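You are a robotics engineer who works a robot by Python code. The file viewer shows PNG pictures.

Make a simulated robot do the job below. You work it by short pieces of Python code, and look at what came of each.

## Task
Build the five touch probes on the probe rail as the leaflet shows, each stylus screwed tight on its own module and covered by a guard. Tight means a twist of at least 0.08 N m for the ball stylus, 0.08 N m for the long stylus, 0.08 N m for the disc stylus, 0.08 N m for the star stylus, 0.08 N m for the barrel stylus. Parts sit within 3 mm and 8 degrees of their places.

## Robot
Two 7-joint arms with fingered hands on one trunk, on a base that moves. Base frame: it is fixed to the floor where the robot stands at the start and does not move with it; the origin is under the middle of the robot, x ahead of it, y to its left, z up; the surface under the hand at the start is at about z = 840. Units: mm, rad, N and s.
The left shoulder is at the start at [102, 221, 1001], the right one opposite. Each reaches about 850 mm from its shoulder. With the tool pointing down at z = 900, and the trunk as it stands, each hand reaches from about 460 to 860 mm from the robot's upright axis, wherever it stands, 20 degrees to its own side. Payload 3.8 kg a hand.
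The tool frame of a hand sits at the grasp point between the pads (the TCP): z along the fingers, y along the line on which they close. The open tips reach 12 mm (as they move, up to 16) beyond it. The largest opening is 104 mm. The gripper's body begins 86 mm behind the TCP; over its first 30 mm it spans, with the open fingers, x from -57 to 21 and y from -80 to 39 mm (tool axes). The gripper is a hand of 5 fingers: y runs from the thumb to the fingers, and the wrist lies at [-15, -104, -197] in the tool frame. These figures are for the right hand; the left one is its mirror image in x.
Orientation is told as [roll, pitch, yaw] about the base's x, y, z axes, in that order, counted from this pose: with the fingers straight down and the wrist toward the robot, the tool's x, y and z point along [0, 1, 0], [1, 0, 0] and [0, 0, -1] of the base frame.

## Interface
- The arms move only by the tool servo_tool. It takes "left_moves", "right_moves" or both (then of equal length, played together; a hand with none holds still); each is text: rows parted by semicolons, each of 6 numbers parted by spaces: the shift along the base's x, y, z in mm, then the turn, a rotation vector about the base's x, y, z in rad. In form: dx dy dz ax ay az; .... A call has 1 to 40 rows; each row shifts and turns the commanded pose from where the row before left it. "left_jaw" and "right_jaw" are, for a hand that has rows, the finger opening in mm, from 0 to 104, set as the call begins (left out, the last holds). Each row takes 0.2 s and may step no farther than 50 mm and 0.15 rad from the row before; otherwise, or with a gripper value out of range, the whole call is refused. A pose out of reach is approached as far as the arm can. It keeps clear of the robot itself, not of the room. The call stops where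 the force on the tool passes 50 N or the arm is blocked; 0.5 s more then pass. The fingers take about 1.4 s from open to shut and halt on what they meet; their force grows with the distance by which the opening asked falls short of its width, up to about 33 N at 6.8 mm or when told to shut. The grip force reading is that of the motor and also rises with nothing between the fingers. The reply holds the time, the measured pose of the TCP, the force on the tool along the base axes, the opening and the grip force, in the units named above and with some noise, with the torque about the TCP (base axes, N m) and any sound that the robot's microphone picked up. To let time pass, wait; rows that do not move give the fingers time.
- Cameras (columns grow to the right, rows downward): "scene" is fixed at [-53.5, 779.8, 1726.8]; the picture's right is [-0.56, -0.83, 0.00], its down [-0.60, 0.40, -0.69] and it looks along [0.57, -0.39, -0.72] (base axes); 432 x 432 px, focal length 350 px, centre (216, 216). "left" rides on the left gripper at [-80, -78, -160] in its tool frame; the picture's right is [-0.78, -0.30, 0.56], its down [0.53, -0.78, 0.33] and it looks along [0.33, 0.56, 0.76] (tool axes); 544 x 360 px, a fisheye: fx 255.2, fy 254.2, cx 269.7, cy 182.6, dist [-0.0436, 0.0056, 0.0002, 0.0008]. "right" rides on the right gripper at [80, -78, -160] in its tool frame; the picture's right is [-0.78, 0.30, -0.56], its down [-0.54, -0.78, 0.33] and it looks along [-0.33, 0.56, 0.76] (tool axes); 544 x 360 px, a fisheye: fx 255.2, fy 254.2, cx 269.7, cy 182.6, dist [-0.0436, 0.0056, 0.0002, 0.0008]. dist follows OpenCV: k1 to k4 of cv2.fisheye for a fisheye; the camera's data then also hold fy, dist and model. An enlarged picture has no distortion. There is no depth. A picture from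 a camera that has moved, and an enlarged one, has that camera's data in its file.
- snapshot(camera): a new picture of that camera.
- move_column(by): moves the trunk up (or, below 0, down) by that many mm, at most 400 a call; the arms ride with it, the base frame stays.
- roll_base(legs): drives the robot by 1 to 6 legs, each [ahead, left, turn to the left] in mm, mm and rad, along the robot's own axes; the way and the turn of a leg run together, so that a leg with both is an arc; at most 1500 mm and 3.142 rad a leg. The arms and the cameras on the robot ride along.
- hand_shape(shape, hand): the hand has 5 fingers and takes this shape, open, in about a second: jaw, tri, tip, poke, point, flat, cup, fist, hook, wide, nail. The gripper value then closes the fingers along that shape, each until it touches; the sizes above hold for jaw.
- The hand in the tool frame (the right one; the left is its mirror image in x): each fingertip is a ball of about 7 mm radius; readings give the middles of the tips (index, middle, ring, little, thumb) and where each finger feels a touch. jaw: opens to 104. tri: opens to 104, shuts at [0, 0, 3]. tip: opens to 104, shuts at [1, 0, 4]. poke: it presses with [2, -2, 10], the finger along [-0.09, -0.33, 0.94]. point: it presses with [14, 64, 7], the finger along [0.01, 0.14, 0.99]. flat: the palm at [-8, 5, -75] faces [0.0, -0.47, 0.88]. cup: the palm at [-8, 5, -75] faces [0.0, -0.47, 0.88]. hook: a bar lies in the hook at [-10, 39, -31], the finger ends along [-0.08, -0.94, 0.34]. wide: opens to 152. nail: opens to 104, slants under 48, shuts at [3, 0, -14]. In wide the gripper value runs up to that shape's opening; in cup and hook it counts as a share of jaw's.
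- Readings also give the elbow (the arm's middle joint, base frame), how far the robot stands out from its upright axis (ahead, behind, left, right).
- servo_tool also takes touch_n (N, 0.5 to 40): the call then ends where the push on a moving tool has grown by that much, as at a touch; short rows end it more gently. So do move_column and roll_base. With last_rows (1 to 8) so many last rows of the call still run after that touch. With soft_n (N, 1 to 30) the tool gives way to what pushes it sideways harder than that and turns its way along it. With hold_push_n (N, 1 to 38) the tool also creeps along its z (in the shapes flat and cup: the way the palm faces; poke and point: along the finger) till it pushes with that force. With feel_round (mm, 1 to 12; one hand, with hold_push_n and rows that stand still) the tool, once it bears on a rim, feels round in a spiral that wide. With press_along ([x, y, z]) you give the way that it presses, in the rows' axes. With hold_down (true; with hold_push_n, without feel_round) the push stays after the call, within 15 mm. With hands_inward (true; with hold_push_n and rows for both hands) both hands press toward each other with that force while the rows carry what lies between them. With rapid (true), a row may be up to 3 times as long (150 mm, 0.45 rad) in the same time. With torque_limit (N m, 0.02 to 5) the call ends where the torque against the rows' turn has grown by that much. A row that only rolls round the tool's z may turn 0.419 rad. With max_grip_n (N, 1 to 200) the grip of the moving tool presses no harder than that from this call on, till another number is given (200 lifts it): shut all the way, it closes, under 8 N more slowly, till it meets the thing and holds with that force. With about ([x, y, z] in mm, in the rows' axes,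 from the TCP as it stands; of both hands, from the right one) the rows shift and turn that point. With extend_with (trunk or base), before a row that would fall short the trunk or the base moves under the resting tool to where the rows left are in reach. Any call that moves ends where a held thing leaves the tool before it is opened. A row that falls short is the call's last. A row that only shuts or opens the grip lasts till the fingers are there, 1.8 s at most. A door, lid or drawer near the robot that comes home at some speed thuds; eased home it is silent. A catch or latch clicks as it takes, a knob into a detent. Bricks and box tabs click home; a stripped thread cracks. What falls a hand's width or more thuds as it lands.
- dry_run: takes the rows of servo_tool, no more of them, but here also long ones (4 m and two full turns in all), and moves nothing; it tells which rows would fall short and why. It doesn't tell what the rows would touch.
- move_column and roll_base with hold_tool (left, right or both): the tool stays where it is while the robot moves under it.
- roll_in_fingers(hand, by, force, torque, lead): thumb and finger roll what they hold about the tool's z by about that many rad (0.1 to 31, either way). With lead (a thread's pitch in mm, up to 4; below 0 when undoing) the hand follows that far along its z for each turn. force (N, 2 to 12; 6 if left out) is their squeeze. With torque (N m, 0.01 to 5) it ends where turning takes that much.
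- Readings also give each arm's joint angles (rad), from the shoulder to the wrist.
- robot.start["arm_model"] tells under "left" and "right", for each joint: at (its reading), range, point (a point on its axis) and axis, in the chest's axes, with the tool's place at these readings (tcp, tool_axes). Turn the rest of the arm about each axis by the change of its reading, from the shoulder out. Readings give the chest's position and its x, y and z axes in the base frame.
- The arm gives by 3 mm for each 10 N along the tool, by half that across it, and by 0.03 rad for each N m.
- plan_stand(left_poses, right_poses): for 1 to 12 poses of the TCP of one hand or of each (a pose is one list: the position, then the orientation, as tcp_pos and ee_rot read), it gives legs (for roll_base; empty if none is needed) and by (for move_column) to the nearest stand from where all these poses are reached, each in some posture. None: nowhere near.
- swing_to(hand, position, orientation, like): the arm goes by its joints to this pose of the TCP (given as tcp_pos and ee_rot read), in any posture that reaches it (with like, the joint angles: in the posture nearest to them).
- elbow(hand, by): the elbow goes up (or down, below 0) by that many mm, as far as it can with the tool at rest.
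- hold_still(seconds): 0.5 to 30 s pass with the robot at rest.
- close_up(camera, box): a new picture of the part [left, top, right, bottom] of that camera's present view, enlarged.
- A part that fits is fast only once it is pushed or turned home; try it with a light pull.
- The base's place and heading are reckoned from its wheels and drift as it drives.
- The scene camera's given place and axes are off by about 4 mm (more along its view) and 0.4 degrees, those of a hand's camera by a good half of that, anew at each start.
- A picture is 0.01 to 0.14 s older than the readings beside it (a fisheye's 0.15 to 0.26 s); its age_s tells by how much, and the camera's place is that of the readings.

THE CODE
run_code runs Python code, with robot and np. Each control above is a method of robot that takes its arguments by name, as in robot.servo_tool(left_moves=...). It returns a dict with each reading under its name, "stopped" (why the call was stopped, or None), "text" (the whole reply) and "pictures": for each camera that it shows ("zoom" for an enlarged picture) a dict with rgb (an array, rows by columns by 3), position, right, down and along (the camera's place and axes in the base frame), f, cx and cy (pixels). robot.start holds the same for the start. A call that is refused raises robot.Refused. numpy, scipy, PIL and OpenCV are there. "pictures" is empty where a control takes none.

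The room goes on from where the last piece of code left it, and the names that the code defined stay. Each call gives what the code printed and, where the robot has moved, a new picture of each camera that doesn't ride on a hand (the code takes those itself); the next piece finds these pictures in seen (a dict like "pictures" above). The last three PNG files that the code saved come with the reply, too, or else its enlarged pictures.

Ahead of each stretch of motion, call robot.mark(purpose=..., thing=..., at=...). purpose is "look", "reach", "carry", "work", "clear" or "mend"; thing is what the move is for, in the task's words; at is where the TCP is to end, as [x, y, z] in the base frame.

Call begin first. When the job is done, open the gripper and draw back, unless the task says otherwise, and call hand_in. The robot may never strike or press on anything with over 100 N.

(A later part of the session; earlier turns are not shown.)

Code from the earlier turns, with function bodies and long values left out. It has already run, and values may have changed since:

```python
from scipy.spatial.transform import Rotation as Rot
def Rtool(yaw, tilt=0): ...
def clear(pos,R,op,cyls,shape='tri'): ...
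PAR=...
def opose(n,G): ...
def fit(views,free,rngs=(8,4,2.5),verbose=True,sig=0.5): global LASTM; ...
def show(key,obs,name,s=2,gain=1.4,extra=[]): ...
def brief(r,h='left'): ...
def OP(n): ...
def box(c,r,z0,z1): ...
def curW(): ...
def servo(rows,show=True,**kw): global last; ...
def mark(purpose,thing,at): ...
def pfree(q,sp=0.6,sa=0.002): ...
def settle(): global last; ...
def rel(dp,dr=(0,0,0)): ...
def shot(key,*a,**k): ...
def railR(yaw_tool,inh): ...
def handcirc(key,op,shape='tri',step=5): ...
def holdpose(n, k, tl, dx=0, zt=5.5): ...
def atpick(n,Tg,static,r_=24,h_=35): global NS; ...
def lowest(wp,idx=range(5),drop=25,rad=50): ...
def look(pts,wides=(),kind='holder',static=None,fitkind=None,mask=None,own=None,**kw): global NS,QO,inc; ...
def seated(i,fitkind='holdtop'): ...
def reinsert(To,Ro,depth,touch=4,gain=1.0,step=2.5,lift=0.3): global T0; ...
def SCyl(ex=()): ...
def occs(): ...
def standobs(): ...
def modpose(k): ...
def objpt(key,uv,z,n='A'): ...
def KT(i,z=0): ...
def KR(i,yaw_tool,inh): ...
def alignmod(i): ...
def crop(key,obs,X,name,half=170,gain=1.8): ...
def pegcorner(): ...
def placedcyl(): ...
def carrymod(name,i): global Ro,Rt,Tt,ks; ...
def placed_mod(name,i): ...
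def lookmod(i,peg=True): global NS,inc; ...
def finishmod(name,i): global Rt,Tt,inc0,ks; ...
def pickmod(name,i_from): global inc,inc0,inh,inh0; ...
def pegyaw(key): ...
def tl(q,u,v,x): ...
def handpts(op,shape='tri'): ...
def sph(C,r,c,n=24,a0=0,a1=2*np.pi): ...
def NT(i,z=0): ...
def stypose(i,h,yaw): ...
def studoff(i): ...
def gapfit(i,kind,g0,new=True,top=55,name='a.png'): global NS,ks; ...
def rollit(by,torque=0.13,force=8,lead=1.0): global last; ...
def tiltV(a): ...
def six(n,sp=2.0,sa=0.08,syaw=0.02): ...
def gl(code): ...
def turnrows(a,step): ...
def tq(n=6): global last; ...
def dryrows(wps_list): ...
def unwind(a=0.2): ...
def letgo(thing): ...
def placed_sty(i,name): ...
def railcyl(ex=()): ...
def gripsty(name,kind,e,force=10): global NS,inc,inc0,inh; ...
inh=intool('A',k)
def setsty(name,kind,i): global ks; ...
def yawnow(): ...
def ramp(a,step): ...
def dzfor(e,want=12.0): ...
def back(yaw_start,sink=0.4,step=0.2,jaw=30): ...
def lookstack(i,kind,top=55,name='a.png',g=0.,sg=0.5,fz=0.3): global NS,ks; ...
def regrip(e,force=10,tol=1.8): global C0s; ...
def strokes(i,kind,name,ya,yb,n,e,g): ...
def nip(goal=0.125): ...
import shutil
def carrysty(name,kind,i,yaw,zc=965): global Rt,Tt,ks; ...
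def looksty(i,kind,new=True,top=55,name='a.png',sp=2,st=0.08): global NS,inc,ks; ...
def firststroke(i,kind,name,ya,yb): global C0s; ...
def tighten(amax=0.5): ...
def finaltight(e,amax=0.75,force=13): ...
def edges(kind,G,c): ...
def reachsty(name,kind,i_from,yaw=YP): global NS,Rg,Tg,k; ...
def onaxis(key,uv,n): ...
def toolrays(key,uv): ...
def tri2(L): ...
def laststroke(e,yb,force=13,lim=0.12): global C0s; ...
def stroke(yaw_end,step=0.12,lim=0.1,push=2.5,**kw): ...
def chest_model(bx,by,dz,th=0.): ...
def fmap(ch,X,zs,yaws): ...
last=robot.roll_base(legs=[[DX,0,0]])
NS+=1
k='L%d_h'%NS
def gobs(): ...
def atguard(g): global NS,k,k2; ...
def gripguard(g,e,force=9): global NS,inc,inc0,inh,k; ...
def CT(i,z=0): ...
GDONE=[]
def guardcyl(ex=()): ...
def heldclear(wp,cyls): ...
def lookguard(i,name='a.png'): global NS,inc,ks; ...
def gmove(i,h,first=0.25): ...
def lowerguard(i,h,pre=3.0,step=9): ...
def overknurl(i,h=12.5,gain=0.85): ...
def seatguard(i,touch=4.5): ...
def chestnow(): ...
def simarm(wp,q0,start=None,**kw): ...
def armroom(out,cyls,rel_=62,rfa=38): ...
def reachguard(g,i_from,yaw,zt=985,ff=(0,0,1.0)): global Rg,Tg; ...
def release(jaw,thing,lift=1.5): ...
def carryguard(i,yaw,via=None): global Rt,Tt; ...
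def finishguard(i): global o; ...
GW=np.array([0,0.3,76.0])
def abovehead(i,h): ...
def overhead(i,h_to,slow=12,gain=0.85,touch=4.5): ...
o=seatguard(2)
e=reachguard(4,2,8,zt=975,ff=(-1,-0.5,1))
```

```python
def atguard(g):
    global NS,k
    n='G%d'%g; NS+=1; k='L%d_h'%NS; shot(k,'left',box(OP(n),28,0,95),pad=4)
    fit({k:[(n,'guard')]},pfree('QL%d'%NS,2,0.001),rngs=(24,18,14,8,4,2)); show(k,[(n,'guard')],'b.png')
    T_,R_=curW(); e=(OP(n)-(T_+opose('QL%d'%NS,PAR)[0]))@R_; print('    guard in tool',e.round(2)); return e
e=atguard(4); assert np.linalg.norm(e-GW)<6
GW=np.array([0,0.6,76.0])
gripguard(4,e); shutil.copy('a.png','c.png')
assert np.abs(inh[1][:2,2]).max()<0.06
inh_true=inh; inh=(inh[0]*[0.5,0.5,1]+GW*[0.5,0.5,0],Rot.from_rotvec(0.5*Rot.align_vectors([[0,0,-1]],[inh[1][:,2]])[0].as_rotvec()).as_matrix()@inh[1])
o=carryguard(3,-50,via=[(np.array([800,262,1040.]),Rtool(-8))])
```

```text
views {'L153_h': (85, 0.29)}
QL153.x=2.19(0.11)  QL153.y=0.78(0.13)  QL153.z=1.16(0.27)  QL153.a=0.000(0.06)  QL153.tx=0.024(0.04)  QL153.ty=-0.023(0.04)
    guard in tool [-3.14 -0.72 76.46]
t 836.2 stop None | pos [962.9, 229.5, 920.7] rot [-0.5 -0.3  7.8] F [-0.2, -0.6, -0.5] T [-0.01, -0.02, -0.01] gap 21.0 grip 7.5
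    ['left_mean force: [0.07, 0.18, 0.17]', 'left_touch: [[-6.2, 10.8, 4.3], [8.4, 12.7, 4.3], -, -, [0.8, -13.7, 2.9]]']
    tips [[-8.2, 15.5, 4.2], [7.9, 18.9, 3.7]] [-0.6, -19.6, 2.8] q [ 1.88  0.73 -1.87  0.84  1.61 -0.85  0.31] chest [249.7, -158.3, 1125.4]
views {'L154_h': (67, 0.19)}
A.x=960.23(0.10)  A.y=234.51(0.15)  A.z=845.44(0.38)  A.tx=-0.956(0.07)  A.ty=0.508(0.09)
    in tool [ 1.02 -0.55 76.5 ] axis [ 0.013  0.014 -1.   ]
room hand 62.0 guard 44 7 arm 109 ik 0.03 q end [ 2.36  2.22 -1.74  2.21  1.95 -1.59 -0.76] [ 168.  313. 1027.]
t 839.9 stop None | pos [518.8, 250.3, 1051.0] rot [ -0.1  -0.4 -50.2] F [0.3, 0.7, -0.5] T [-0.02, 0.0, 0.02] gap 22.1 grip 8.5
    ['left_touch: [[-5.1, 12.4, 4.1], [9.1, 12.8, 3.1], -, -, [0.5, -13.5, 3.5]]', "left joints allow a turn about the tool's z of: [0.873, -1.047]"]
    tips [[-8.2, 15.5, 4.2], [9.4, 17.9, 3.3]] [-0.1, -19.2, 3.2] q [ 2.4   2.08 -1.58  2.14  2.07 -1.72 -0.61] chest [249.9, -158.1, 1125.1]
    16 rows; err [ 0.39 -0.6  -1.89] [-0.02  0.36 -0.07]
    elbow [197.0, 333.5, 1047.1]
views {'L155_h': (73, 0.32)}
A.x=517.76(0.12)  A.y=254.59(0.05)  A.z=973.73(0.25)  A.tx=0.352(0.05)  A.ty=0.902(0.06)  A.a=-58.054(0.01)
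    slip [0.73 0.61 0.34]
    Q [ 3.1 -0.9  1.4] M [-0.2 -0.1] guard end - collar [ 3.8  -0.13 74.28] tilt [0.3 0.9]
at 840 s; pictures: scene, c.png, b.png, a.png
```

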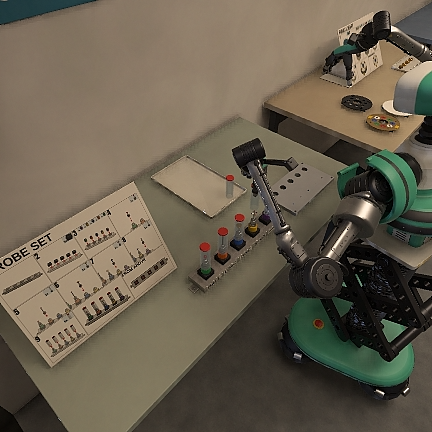

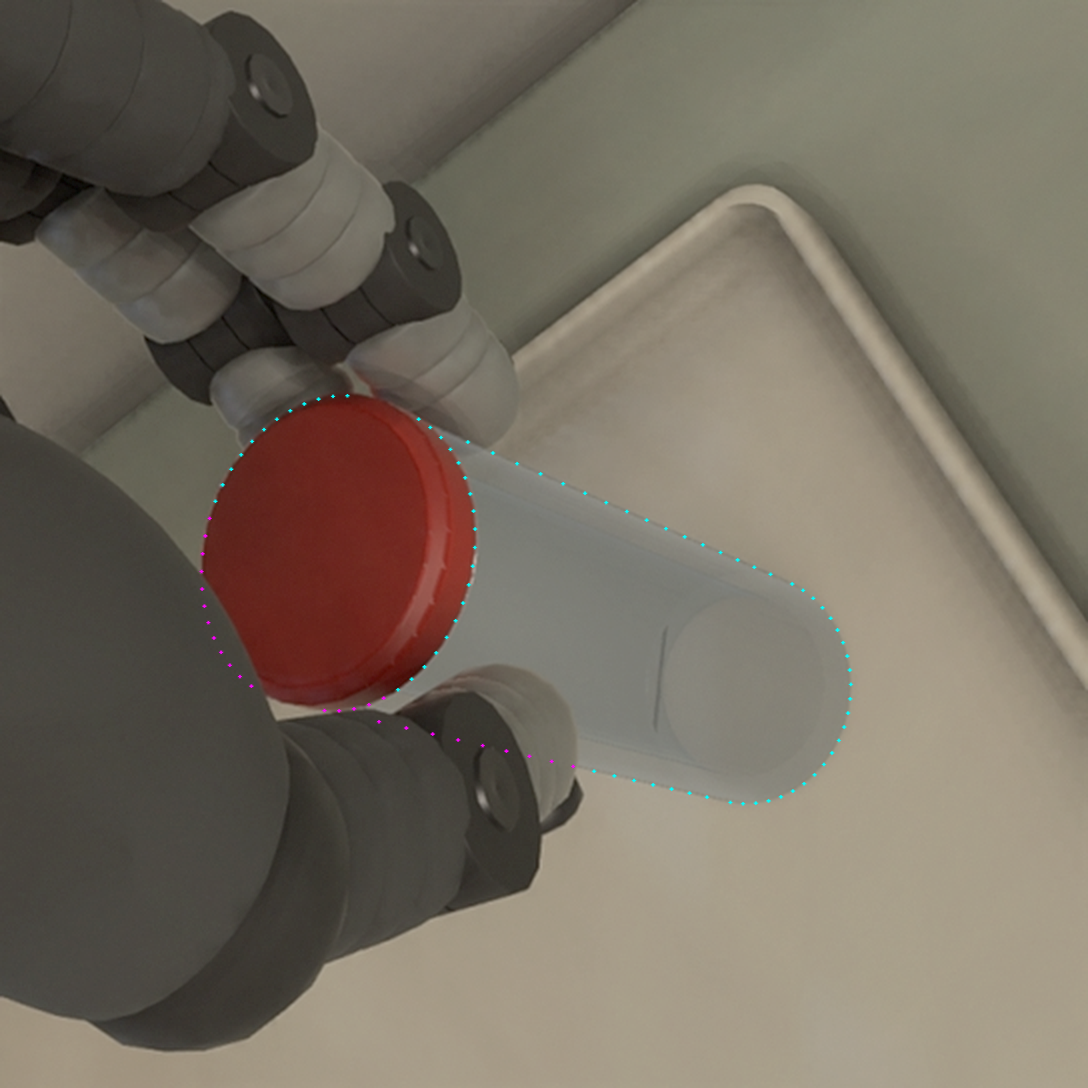

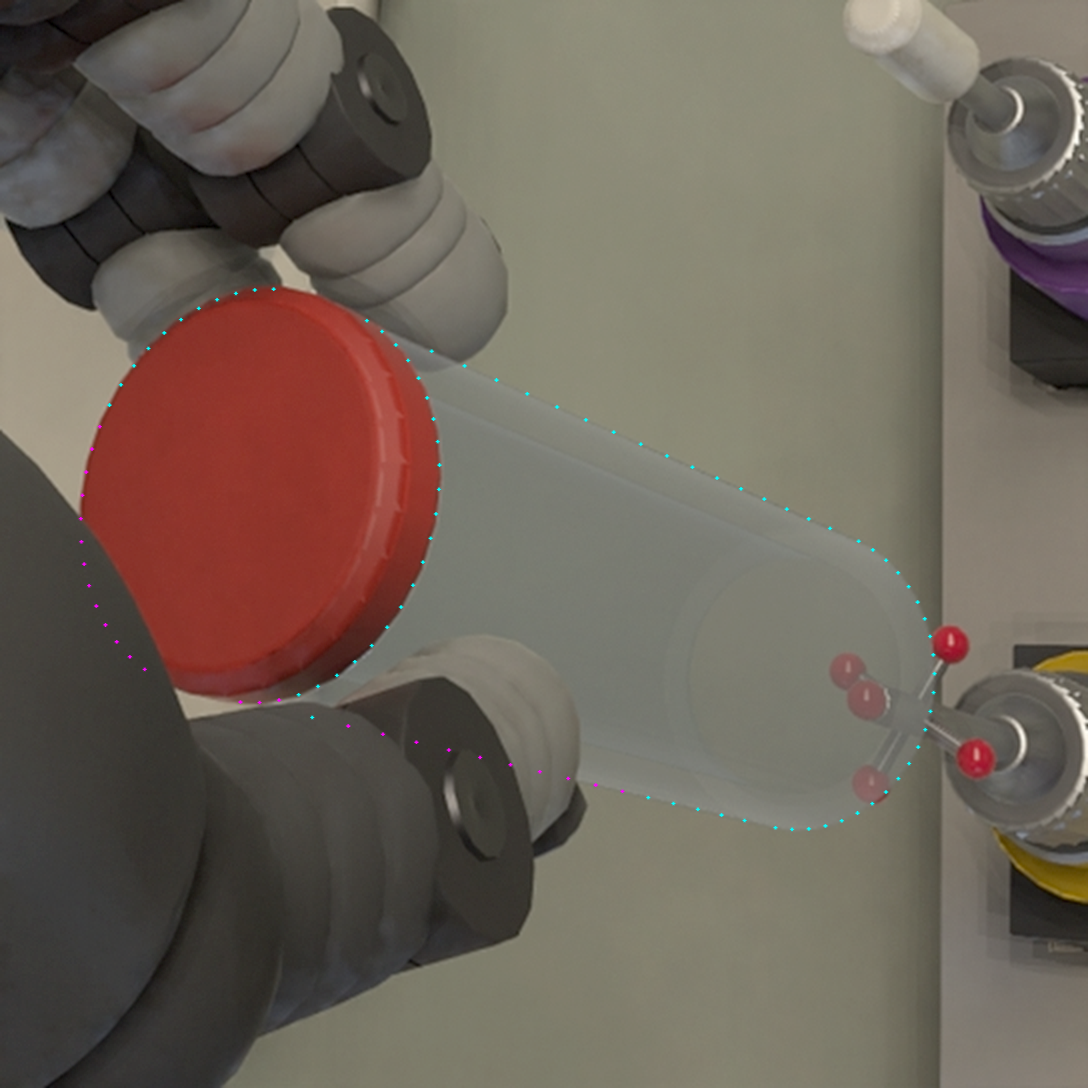

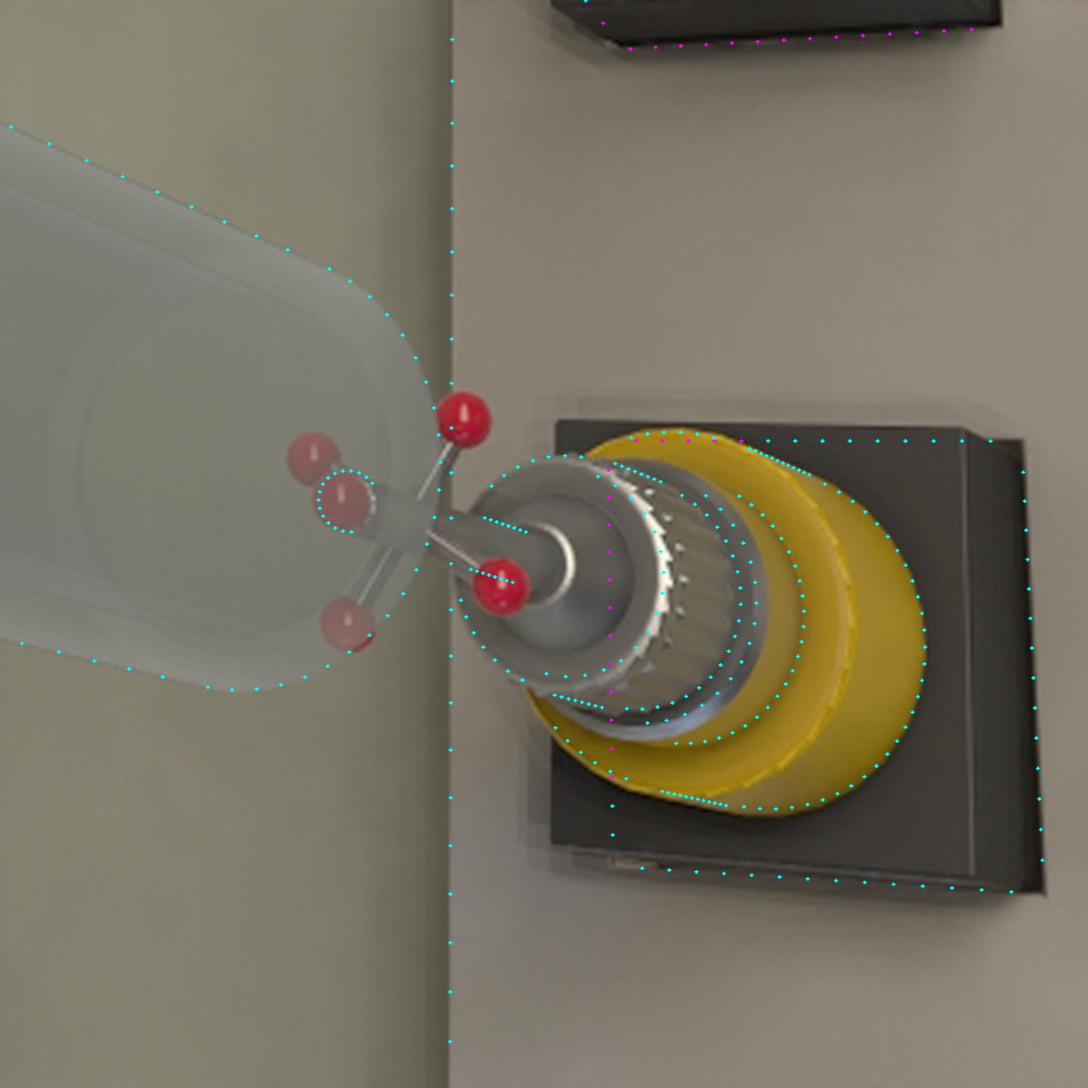

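```python
mark('work','guard',CT(3,76)); o=abovehead(3,59.5)
assert np.hypot(*o[:2])<3.0
o=overhead(3,12.5)
```

```text
views {'L156_h': (65, 0.23)}
A.x=516.21(0.12)  A.y=256.27(0.05)  A.z=961.82(0.25)  A.tx=-0.018(0.05)  A.ty=-0.339(0.07)  A.a=-58.053(0.01)
    slip [-0.    0.13  0.14]
    Q [ 2.  -1.4 -0.3] M [-0.  -0.1] guard end - collar [ 1.04  1.03 60.75] tilt [-0.1 -0.3]
    stop None
t 845.5 stop None | pos [513.1, 251.9, 989.5] rot [  0.5  -1.2 -50.2] F [0.0, 0.0, -0.2] T [-0.01, 0.02, -0.03] gap 21.6 grip 9.4
    ['left_mean force: [-0.02, 0.15, -0.5]', 'left_touch: [[-5.2, 11.5, 4.5], [8.8, 12.9, 3.3], -, -, [1.2, -13.6, 2.9]]']
    tips [[-8.2, 15.5, 4.2], [9.4, 17.9, 3.3]] [-0.1, -19.2, 3.2] q [ 2.39  2.23 -1.72  2.22  1.97 -1.62 -0.74] chest [249.1, -158.7, 1126.1]
views {'L157_h': (70, 0.29)}
A.x=515.83(0.12)  A.y=255.23(0.05)  A.z=911.19(0.24)  A.tx=0.186(0.05)  A.ty=-0.741(0.06)  A.a=-58.045(0.01)
    slip [0.9  0.51 0.  ]
    Q [ 1.9 -0.3  1.8] M [0. 0.] guard end - collar [ 0.48  0.98 12.16] tilt [ 0.2 -0.7]
at 845 s; pictures: scene, b.png, a.png
```

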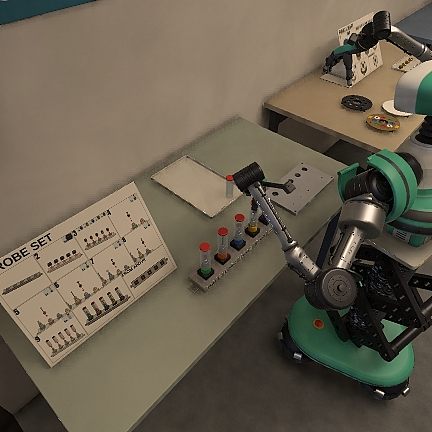

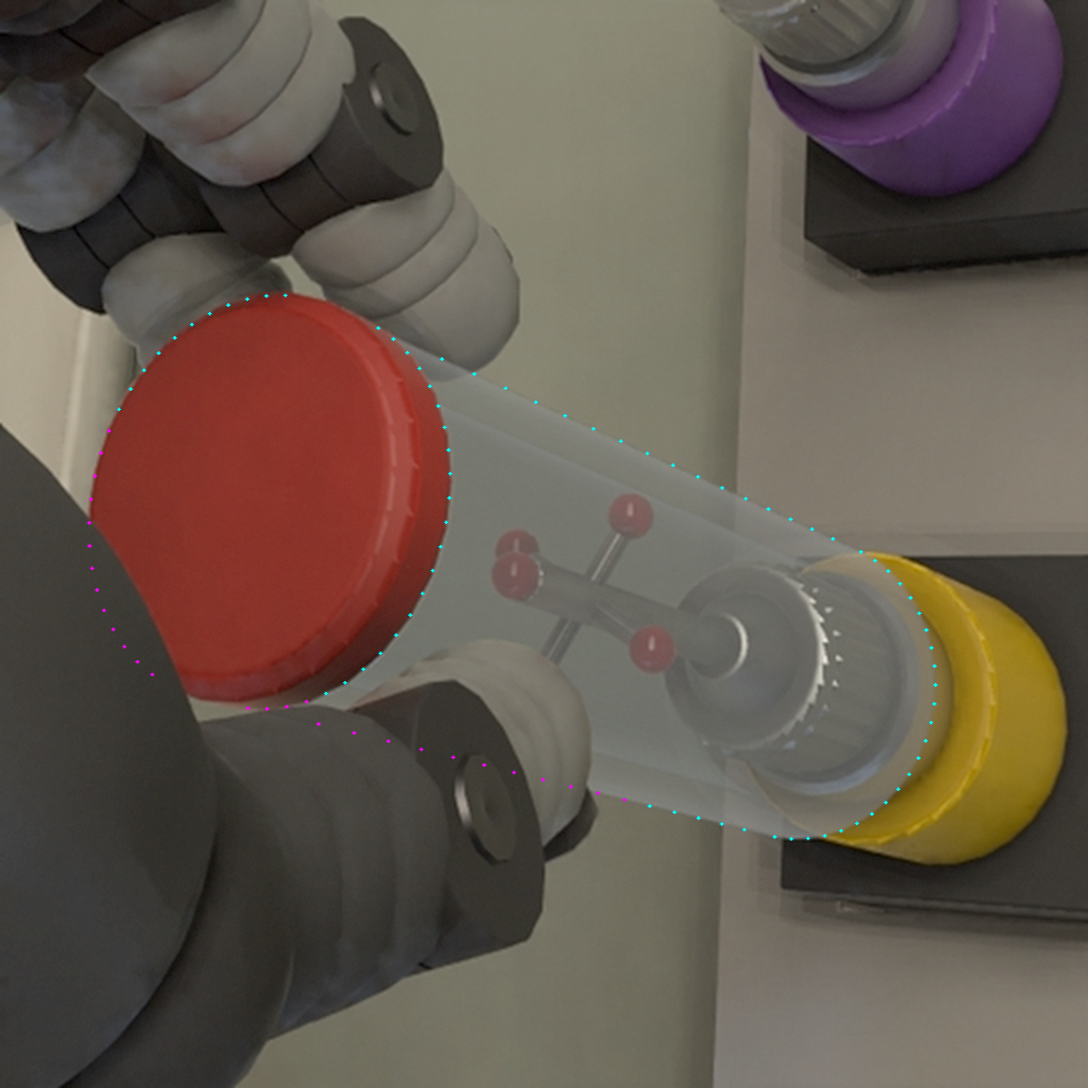

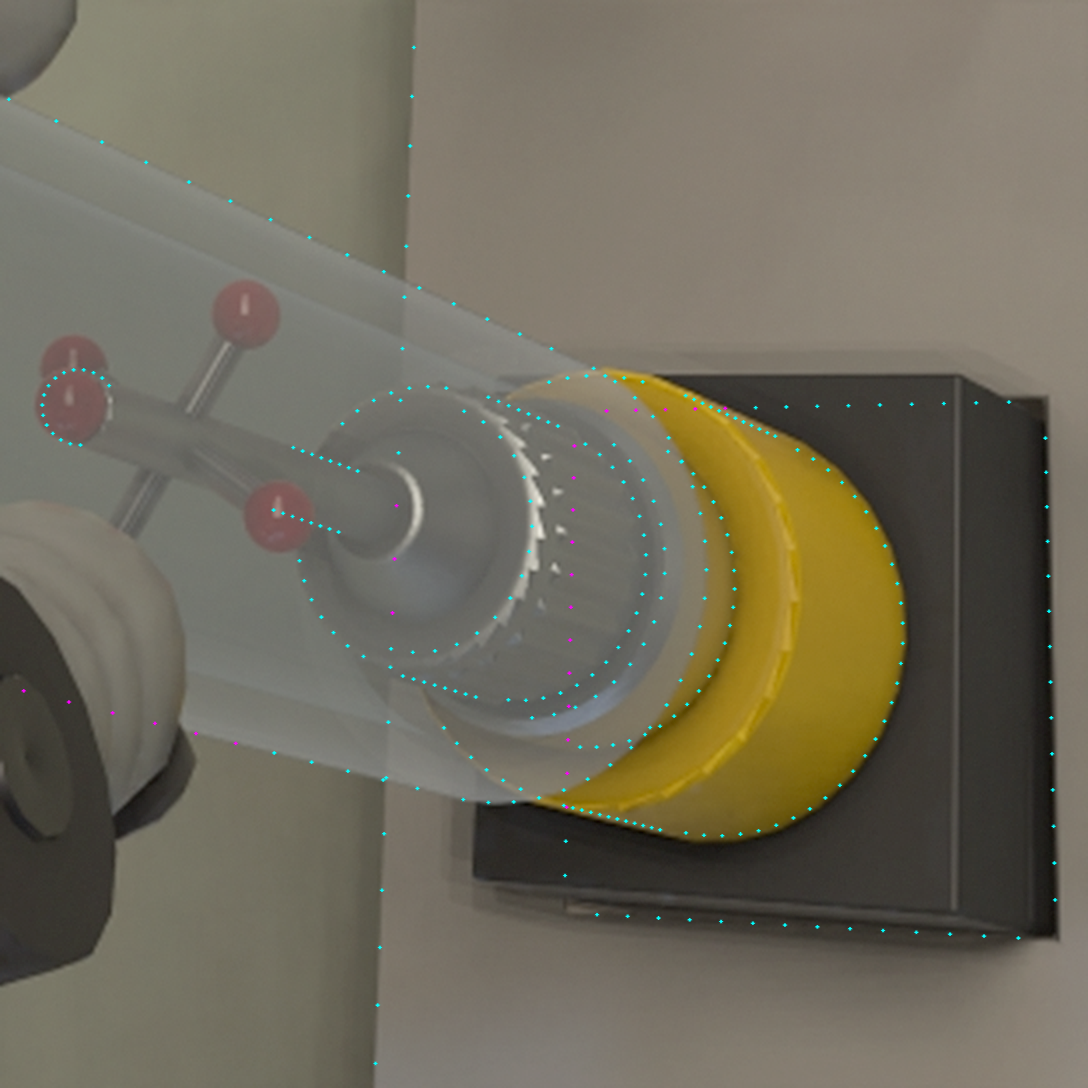

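```python
o=seatguard(3); shot('S%d'%NS,'scene',box(NT(3),25,-30,80),name='c.png',minhalf=10,pad=2)
assert o[2]<0.8 and np.hypot(*o[:2])<1.6
GDONE.append(3); print(clear(*curW(),46,guardcyl([3])+railcyl([3]))[0].min())
e=reachguard(0,3,-50,zt=1005,ff=(-1,-1.0,1))
```

```text
stop None
t 848.0 stop None | pos [514.6, 251.6, 976.6] rot [  0.6  -1.3 -50.2] F [-0.1, -0.6, 3.1] T [0.01, 0.02, -0.01] gap 21.4 grip 8.7
    ['left_mean force: [-0.05, -0.04, 3.05]', 'left_touch: [[-5.1, 12.5, 4.5], [9.5, 12.8, 3.0], -, -, [1.1, -14.4, 2.8]]']
    tips [[-8.2, 15.2, 4.1], [9.4, 17.9, 3.3]] [-0.1, -19.2, 3.2] q [ 2.37  2.25 -1.75  2.22  1.95 -1.59 -0.77] chest [248.9, -159.0, 1126.2]
views {'L158_h': (66, 0.38)}
A.x=516.39(0.14)  A.y=255.27(0.05)  A.z=900.52(0.28)  A.tx=0.042(0.05)  A.ty=0.064(0.07)  A.a=-58.009(0.01)
    slip [-1.11 -0.23  0.25]
    Q [ 1.4 -1.3  0.5] M [-0.  -0.1] guard end - collar [0.53 0.07 0.18] tilt [-0.   0.1]
18.043921829380764
room hand 18.0 arm 95 ik 0.02
t 852.5 stop None | pos [719.8, 198.9, 924.2] rot [  0.   -0.1 -50. ] F [0.2, -0.6, 0.4] T [0.03, 0.0, -0.02] gap 45.6 grip 0.1
    ["left joints allow a turn about the tool's z of: [2.443, -3.316]"]
    tips [[-9.3, 30.1, 3.7], [8.3, 29.8, 4.3]] [-0.4, -30.7, 3.1] q [ 2.07  1.5  -1.9   1.78  1.99 -1.04 -0.7 ] chest [251.7, -158.3, 1123.6]
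    11 rows; err [-0.49  0.57  2.72] [-0.   -0.29  0.13]
    elbow [340.4, 352.7, 1122.6]
views {'L159_h': (89, 0.26)}
QL159.x=2.96(0.17)  QL159.y=0.17(0.04)  QL159.z=-1.06(0.26)  QL159.a=0.000(0.06)  QL159.tx=-0.028(0.04)  QL159.ty=0.025(0.05)
    guard in tool [-1.26 -0.8  78.65]
at 853 s; pictures: scene, a.png, c.png, b.png
```

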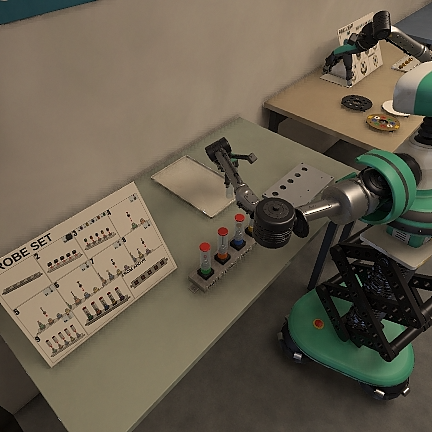

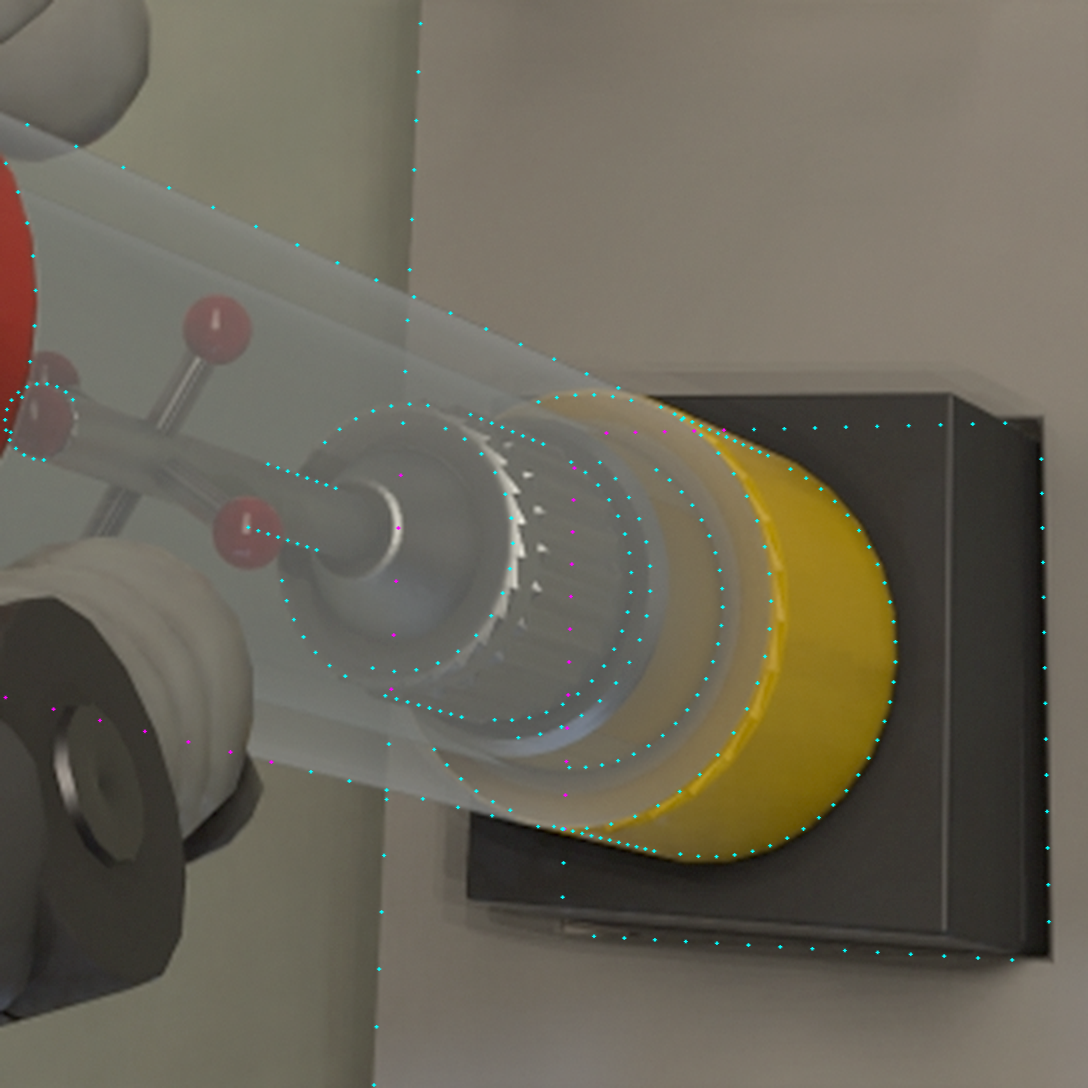

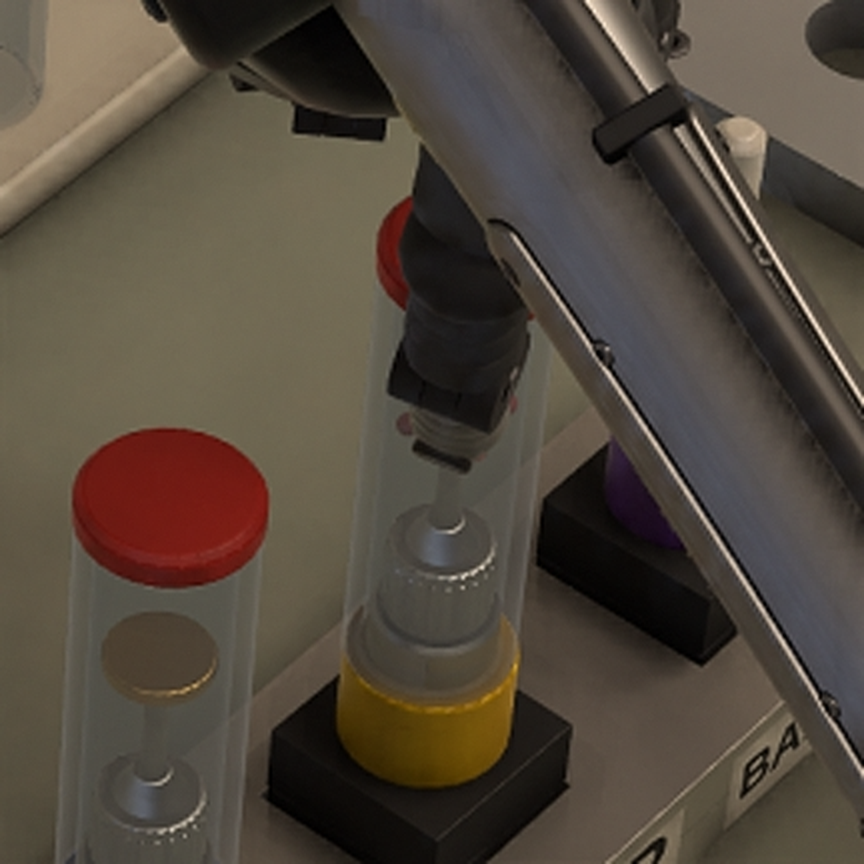

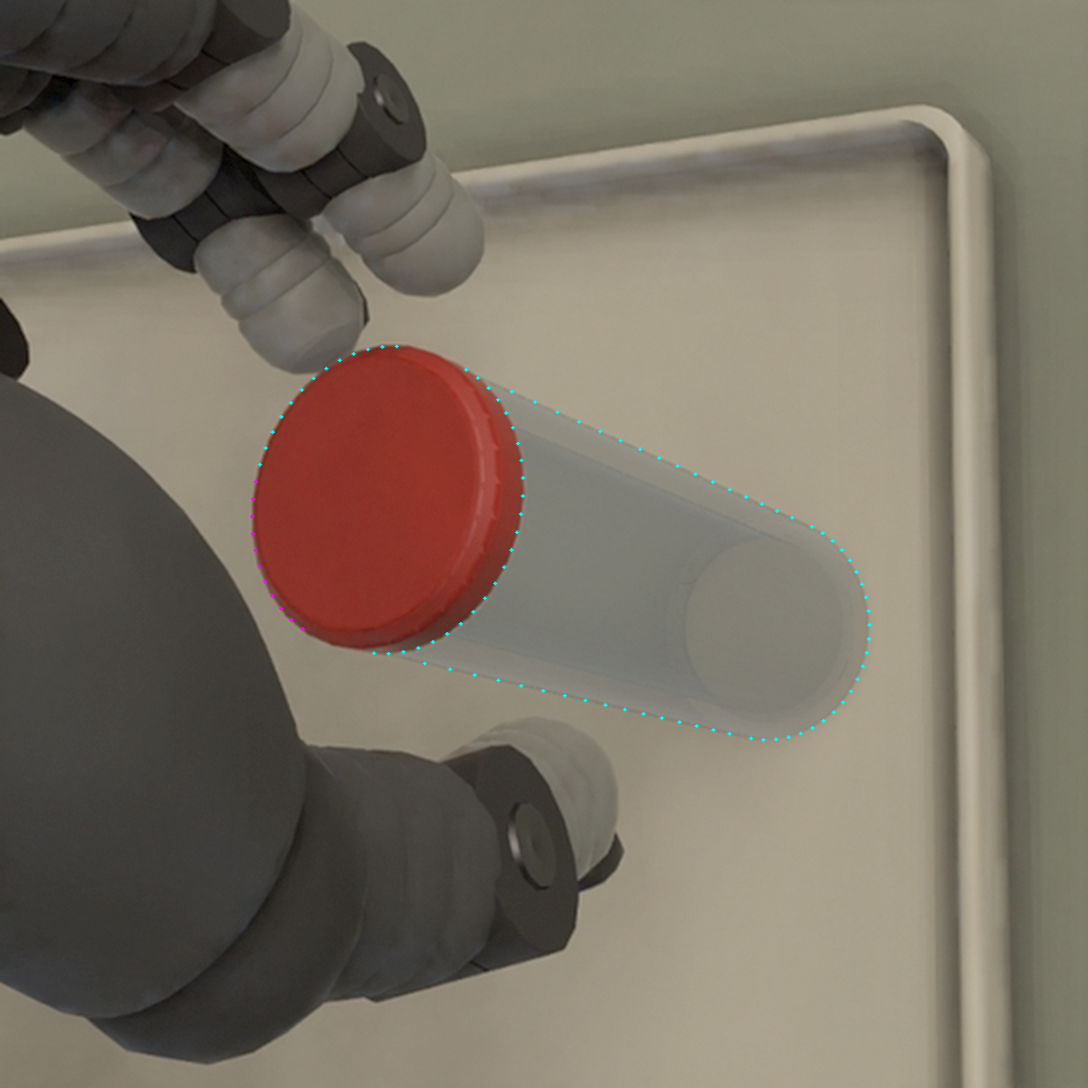

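```python
gripguard(0,e); shutil.copy('a.png','c.png')
assert np.abs(inh[1][:2,2]).max()<0.06
inh_true=inh; inh=(inh[0]*[0.5,0.5,1]+GW*[0.5,0.5,0],Rot.from_rotvec(0.5*Rot.align_vectors([[0,0,-1]],[inh[1][:,2]])[0].as_rotvec()).as_matrix()@inh[1])
o=carryguard(4,-72)
```

```text
t 855.3 stop None | pos [718.2, 200.1, 924.8] rot [  0.1  -0.1 -50. ] F [0.0, 0.1, -0.3] T [0.01, 0.02, 0.01] gap 22.9 grip 9.5
    ['left_mean force: [0.48, 0.32, 0.15]', 'left_touch: [[-6.1, 13.5, 4.7], [6.9, 14.0, 3.0], -, -, [1.4, -13.8, 3.1]]']
    tips [[-9.7, 16.1, 4.2], [7.9, 19.5, 3.8]] [0.2, -19.2, 3.1] q [ 2.07  1.51 -1.9   1.79  1.99 -1.04 -0.7 ] chest [251.6, -158.3, 1123.6]
views {'L160_h': (81, 0.14)}
A.x=718.09(0.14)  A.y=203.40(0.06)  A.z=845.95(0.30)  A.tx=0.856(0.06)  A.ty=0.206(0.08)
    in tool [ 1.41  0.15 78.08] axis [-0.005  0.017 -1.   ]
room hand 60.0 guard 44 6 arm 92 ik 0.05 q end [ 2.26  2.   -1.76  2.24  2.12 -1.53 -0.91] [ 211.  340. 1065.]
t 857.6 stop None | pos [535.1, 182.4, 1052.3] rot [ -0.3  -0.2 -72.2] F [0.2, -0.9, 0.2] T [-0.01, 0.02, -0.04] gap 22.8 grip 9.0
    ['left_touch: [[-6.9, 13.3, 4.0], [7.1, 13.6, 2.7], -, -, [0.7, -13.6, 2.9]]', "left joints allow a turn about the tool's z of: [0.873, -1.047]"]
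    tips [[-9.7, 16.1, 4.2], [7.9, 19.5, 3.8]] [0.2, -19.2, 3.1] q [ 2.4   1.88 -1.66  2.16  2.23 -1.68 -0.75] chest [251.0, -157.4, 1122.1]
    9 rows; err [-0.67 -0.16  1.38] [ 0.28  0.42 -0.09]
    elbow [245.6, 350.1, 1077.6]
views {'L161_h': (69, 0.17)}
A.x=533.60(0.09)  A.y=182.78(0.06)  A.z=975.76(0.21)  A.tx=0.533(0.05)  A.ty=0.567(0.05)  A.a=-22.329(0.01)
    slip [-0.05 -0.31 -0.16]
    Q [ 4.4  0.7 -0.2] M [-0.1  0.8] guard end - collar [ 3.29  0.51 74.71] tilt [0.5 0.5]
at 858 s; pictures: scene, c.png, b.png, a.png
```

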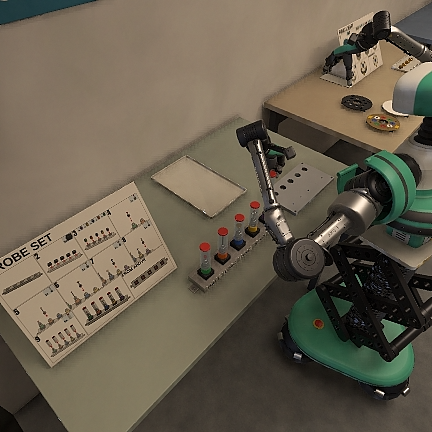

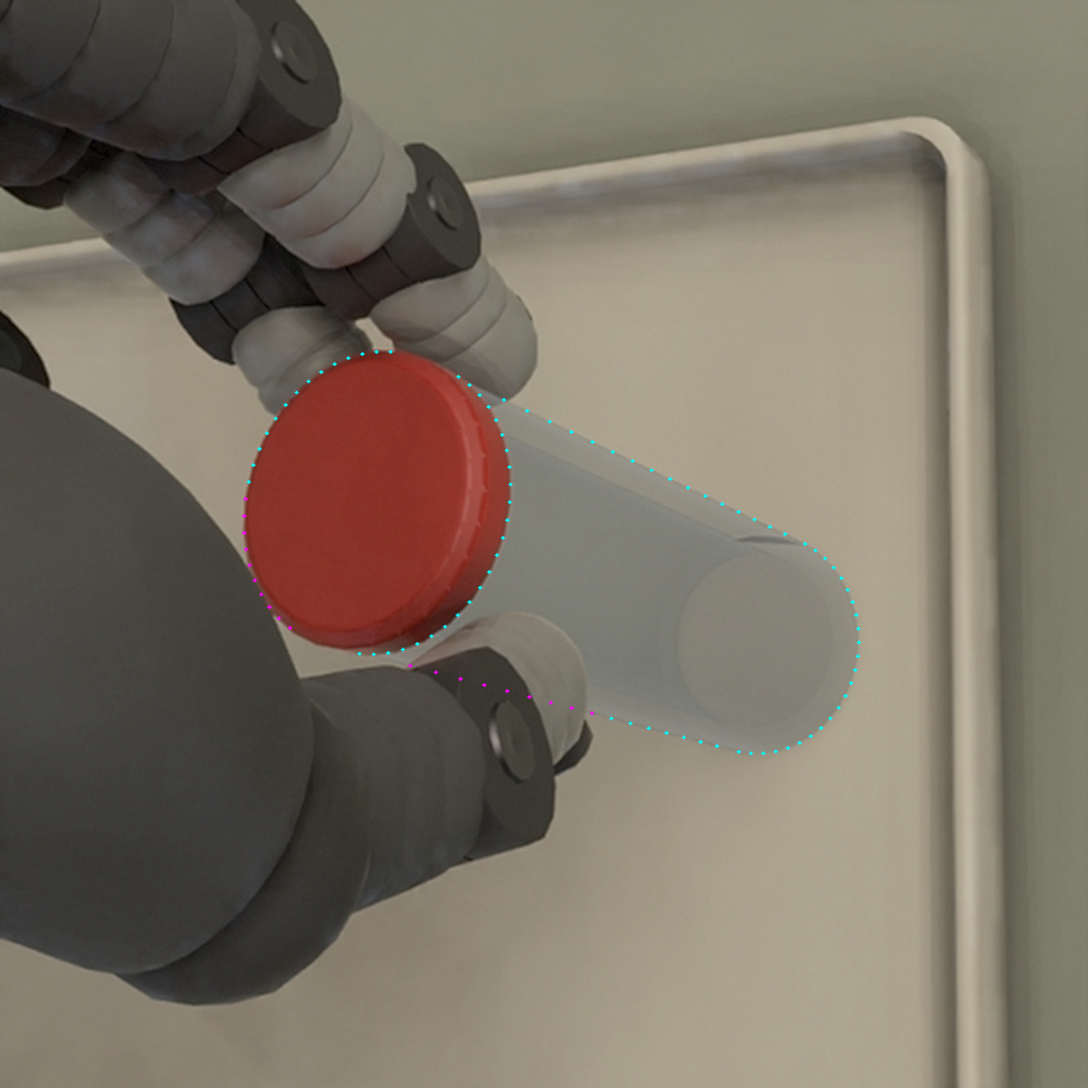

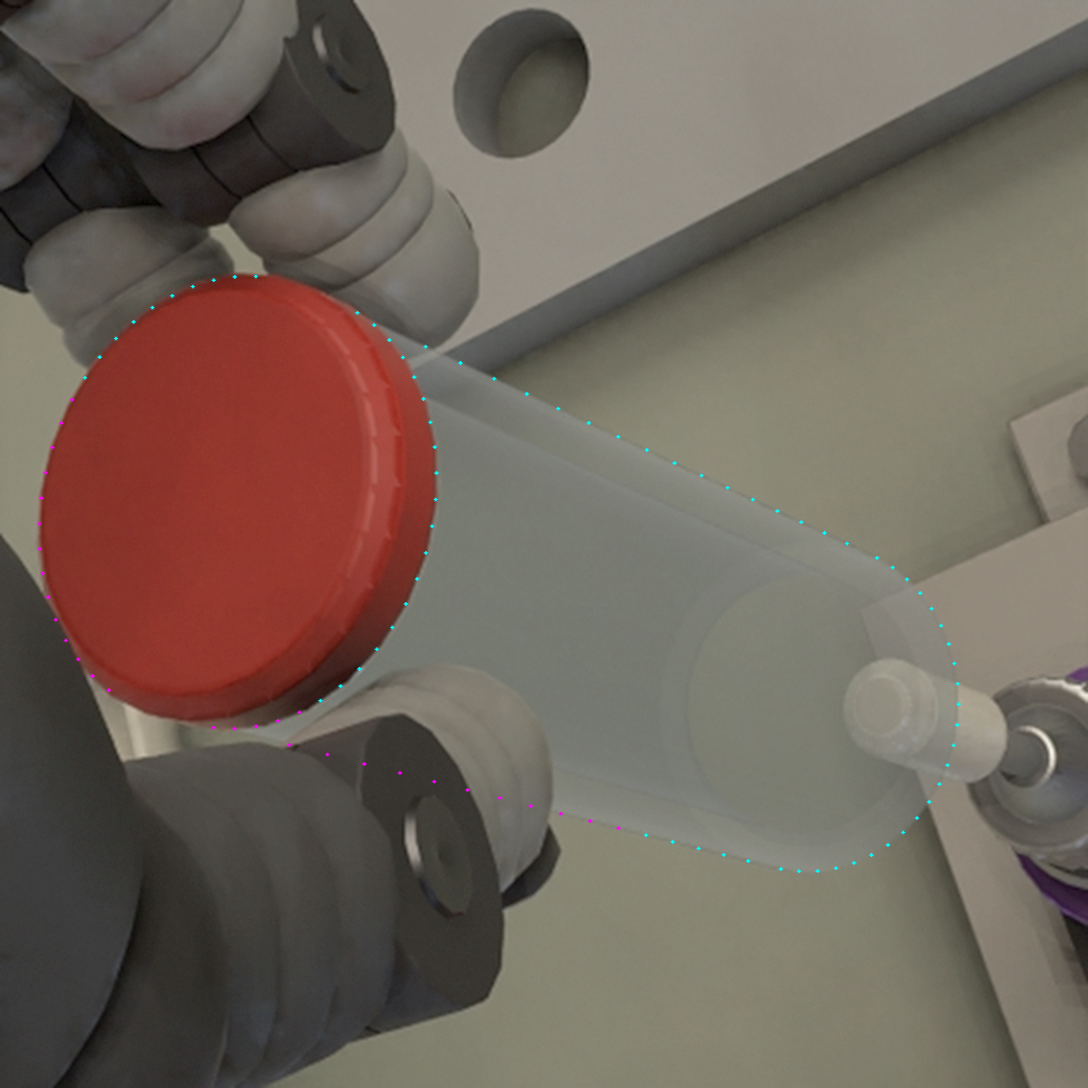

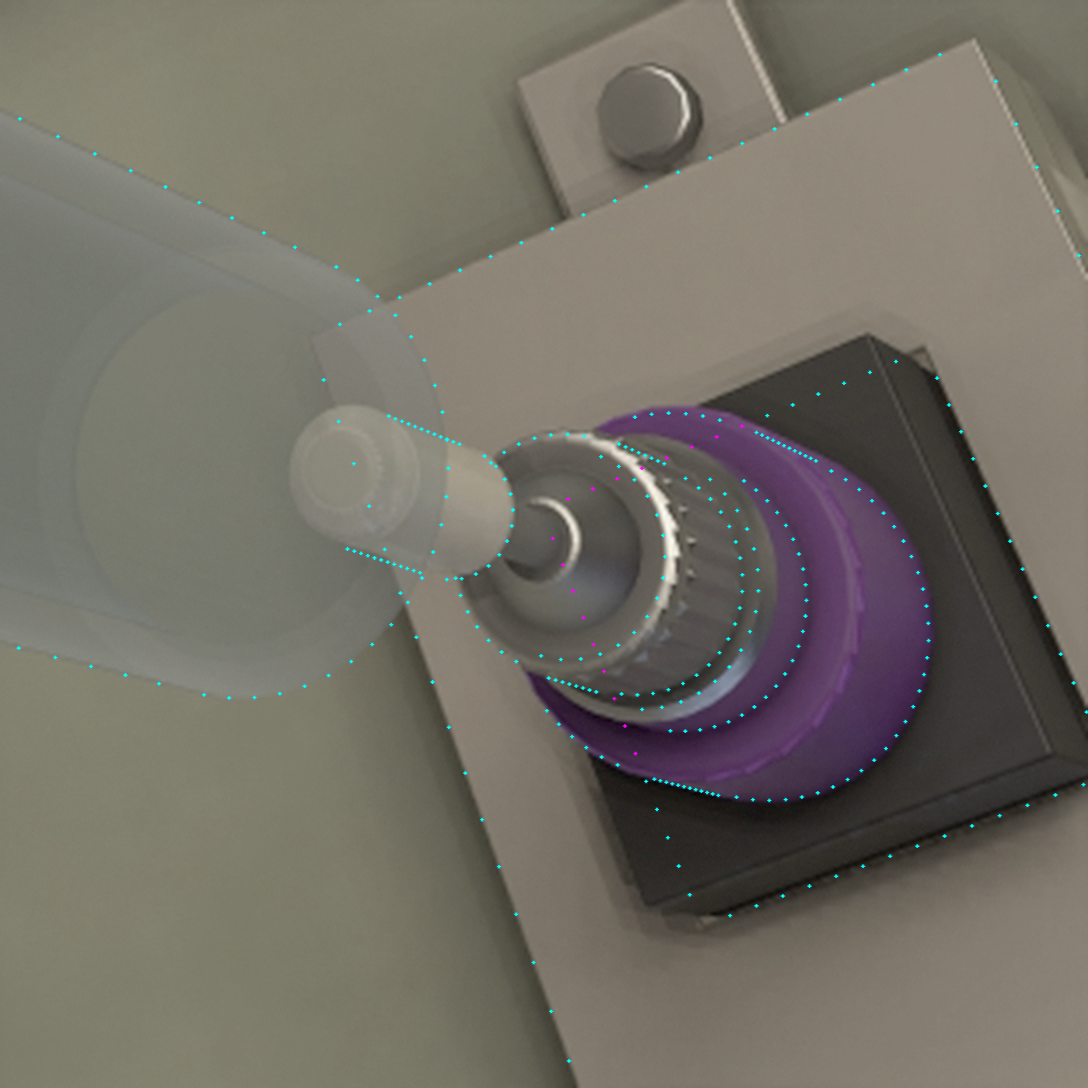

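```python
finishguard(4)
```

```text
t 860.2 stop None | pos [530.7, 184.2, 1007.5] rot [  0.1  -0.7 -72.2] F [-1.3, 0.3, -0.3] T [0.03, 0.03, 0.0] gap 22.7 grip 8.8
    ['left_mean force: [-0.42, -0.25, -0.53]', 'left_touch: [[-6.2, 13.5, 4.9], [7.0, 13.4, 3.0], -, -, [0.5, -14.0, 3.5]]']
    tips [[-9.7, 16.1, 4.2], [7.6, 17.7, 3.3]] [-1.4, -19.2, 3.8] q [ 2.38  1.98 -1.77  2.22  2.15 -1.61 -0.85] chest [250.1, -158.0, 1123.3]
views {'L162_h': (70, 0.19)}
A.x=532.29(0.09)  A.y=184.65(0.06)  A.z=928.62(0.20)  A.tx=0.066(0.04)  A.ty=-0.294(0.06)  A.a=-22.248(0.01)
    slip [ 0.04 -0.09 -0.16]
    Q [ 2.8 -0.3 -0.1] M [-0.4  0.7] guard end - collar [ 0.69  1.57 27.66] tilt [ 0.1 -0.3]
    stop None
t 862.3 stop None | pos [530.5, 181.9, 990.9] rot [  0.   -0.9 -72.2] F [-0.7, 0.5, 0.6] T [0.01, 0.02, -0.01] gap 22.7 grip 8.8
    ['left_mean force: [0.01, 0.31, 0.14]', 'left_touch: [[-5.8, 13.0, 4.8], [7.2, 14.3, 3.3], -, -, [1.2, -13.2, 3.0]]']
    tips [[-9.7, 16.1, 4.2], [7.6, 17.7, 3.3]] [-1.4, -19.2, 3.8] q [ 2.35  2.01 -1.79  2.25  2.12 -1.58 -0.87] chest [250.1, -158.0, 1123.3]
views {'L163_h': (72, 0.17)}
A.x=531.35(0.09)  A.y=182.47(0.06)  A.z=911.45(0.20)  A.tx=0.045(0.04)  A.ty=-0.188(0.05)  A.a=-22.275(0.01)
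    slip [-0.01  0.   -0.02]
    Q [ 2.6 -0.5  0.1] M [-0.3  0.7] guard end - collar [-0.54 -0.84 10.74] tilt [ 0.  -0.2]
    stop None
t 865.3 stop None | pos [531.3, 182.5, 979.4] rot [  0.1  -0.7 -72.1] F [-0.3, -0.8, 1.3] T [0.0, 0.02, 0.02] gap 22.4 grip 8.8
    ['left_mean force: [-0.58, -0.03, 1.16]', 'left_touch: [[-6.6, 13.0, 3.7], [7.3, 13.1, 2.5], -, -, [2.2, -14.1, 3.1]]']
    tips [[-8.7, 16.3, 4.5], [7.4, 18.0, 2.8]] [0.0, -19.2, 2.4] q [ 2.38  2.03 -1.86  2.26  2.08 -1.57 -0.89] chest [249.3, -158.2, 1126.1]
views {'L164_h': (63, 0.25)}
A.x=532.42(0.10)  A.y=181.67(0.07)  A.z=899.91(0.22)  A.tx=0.020(0.06)  A.ty=0.022(0.05)  A.a=-22.270(0.01)
    slip [0.11 0.36 0.05]
    Q [2.4 0.3 0.8] M [-0.2  0.5] guard end - collar [ 0.18 -0.76 -0.08] tilt [ 0. -0.]
at 865 s; pictures: scene, b.png, a.png, c.png
```

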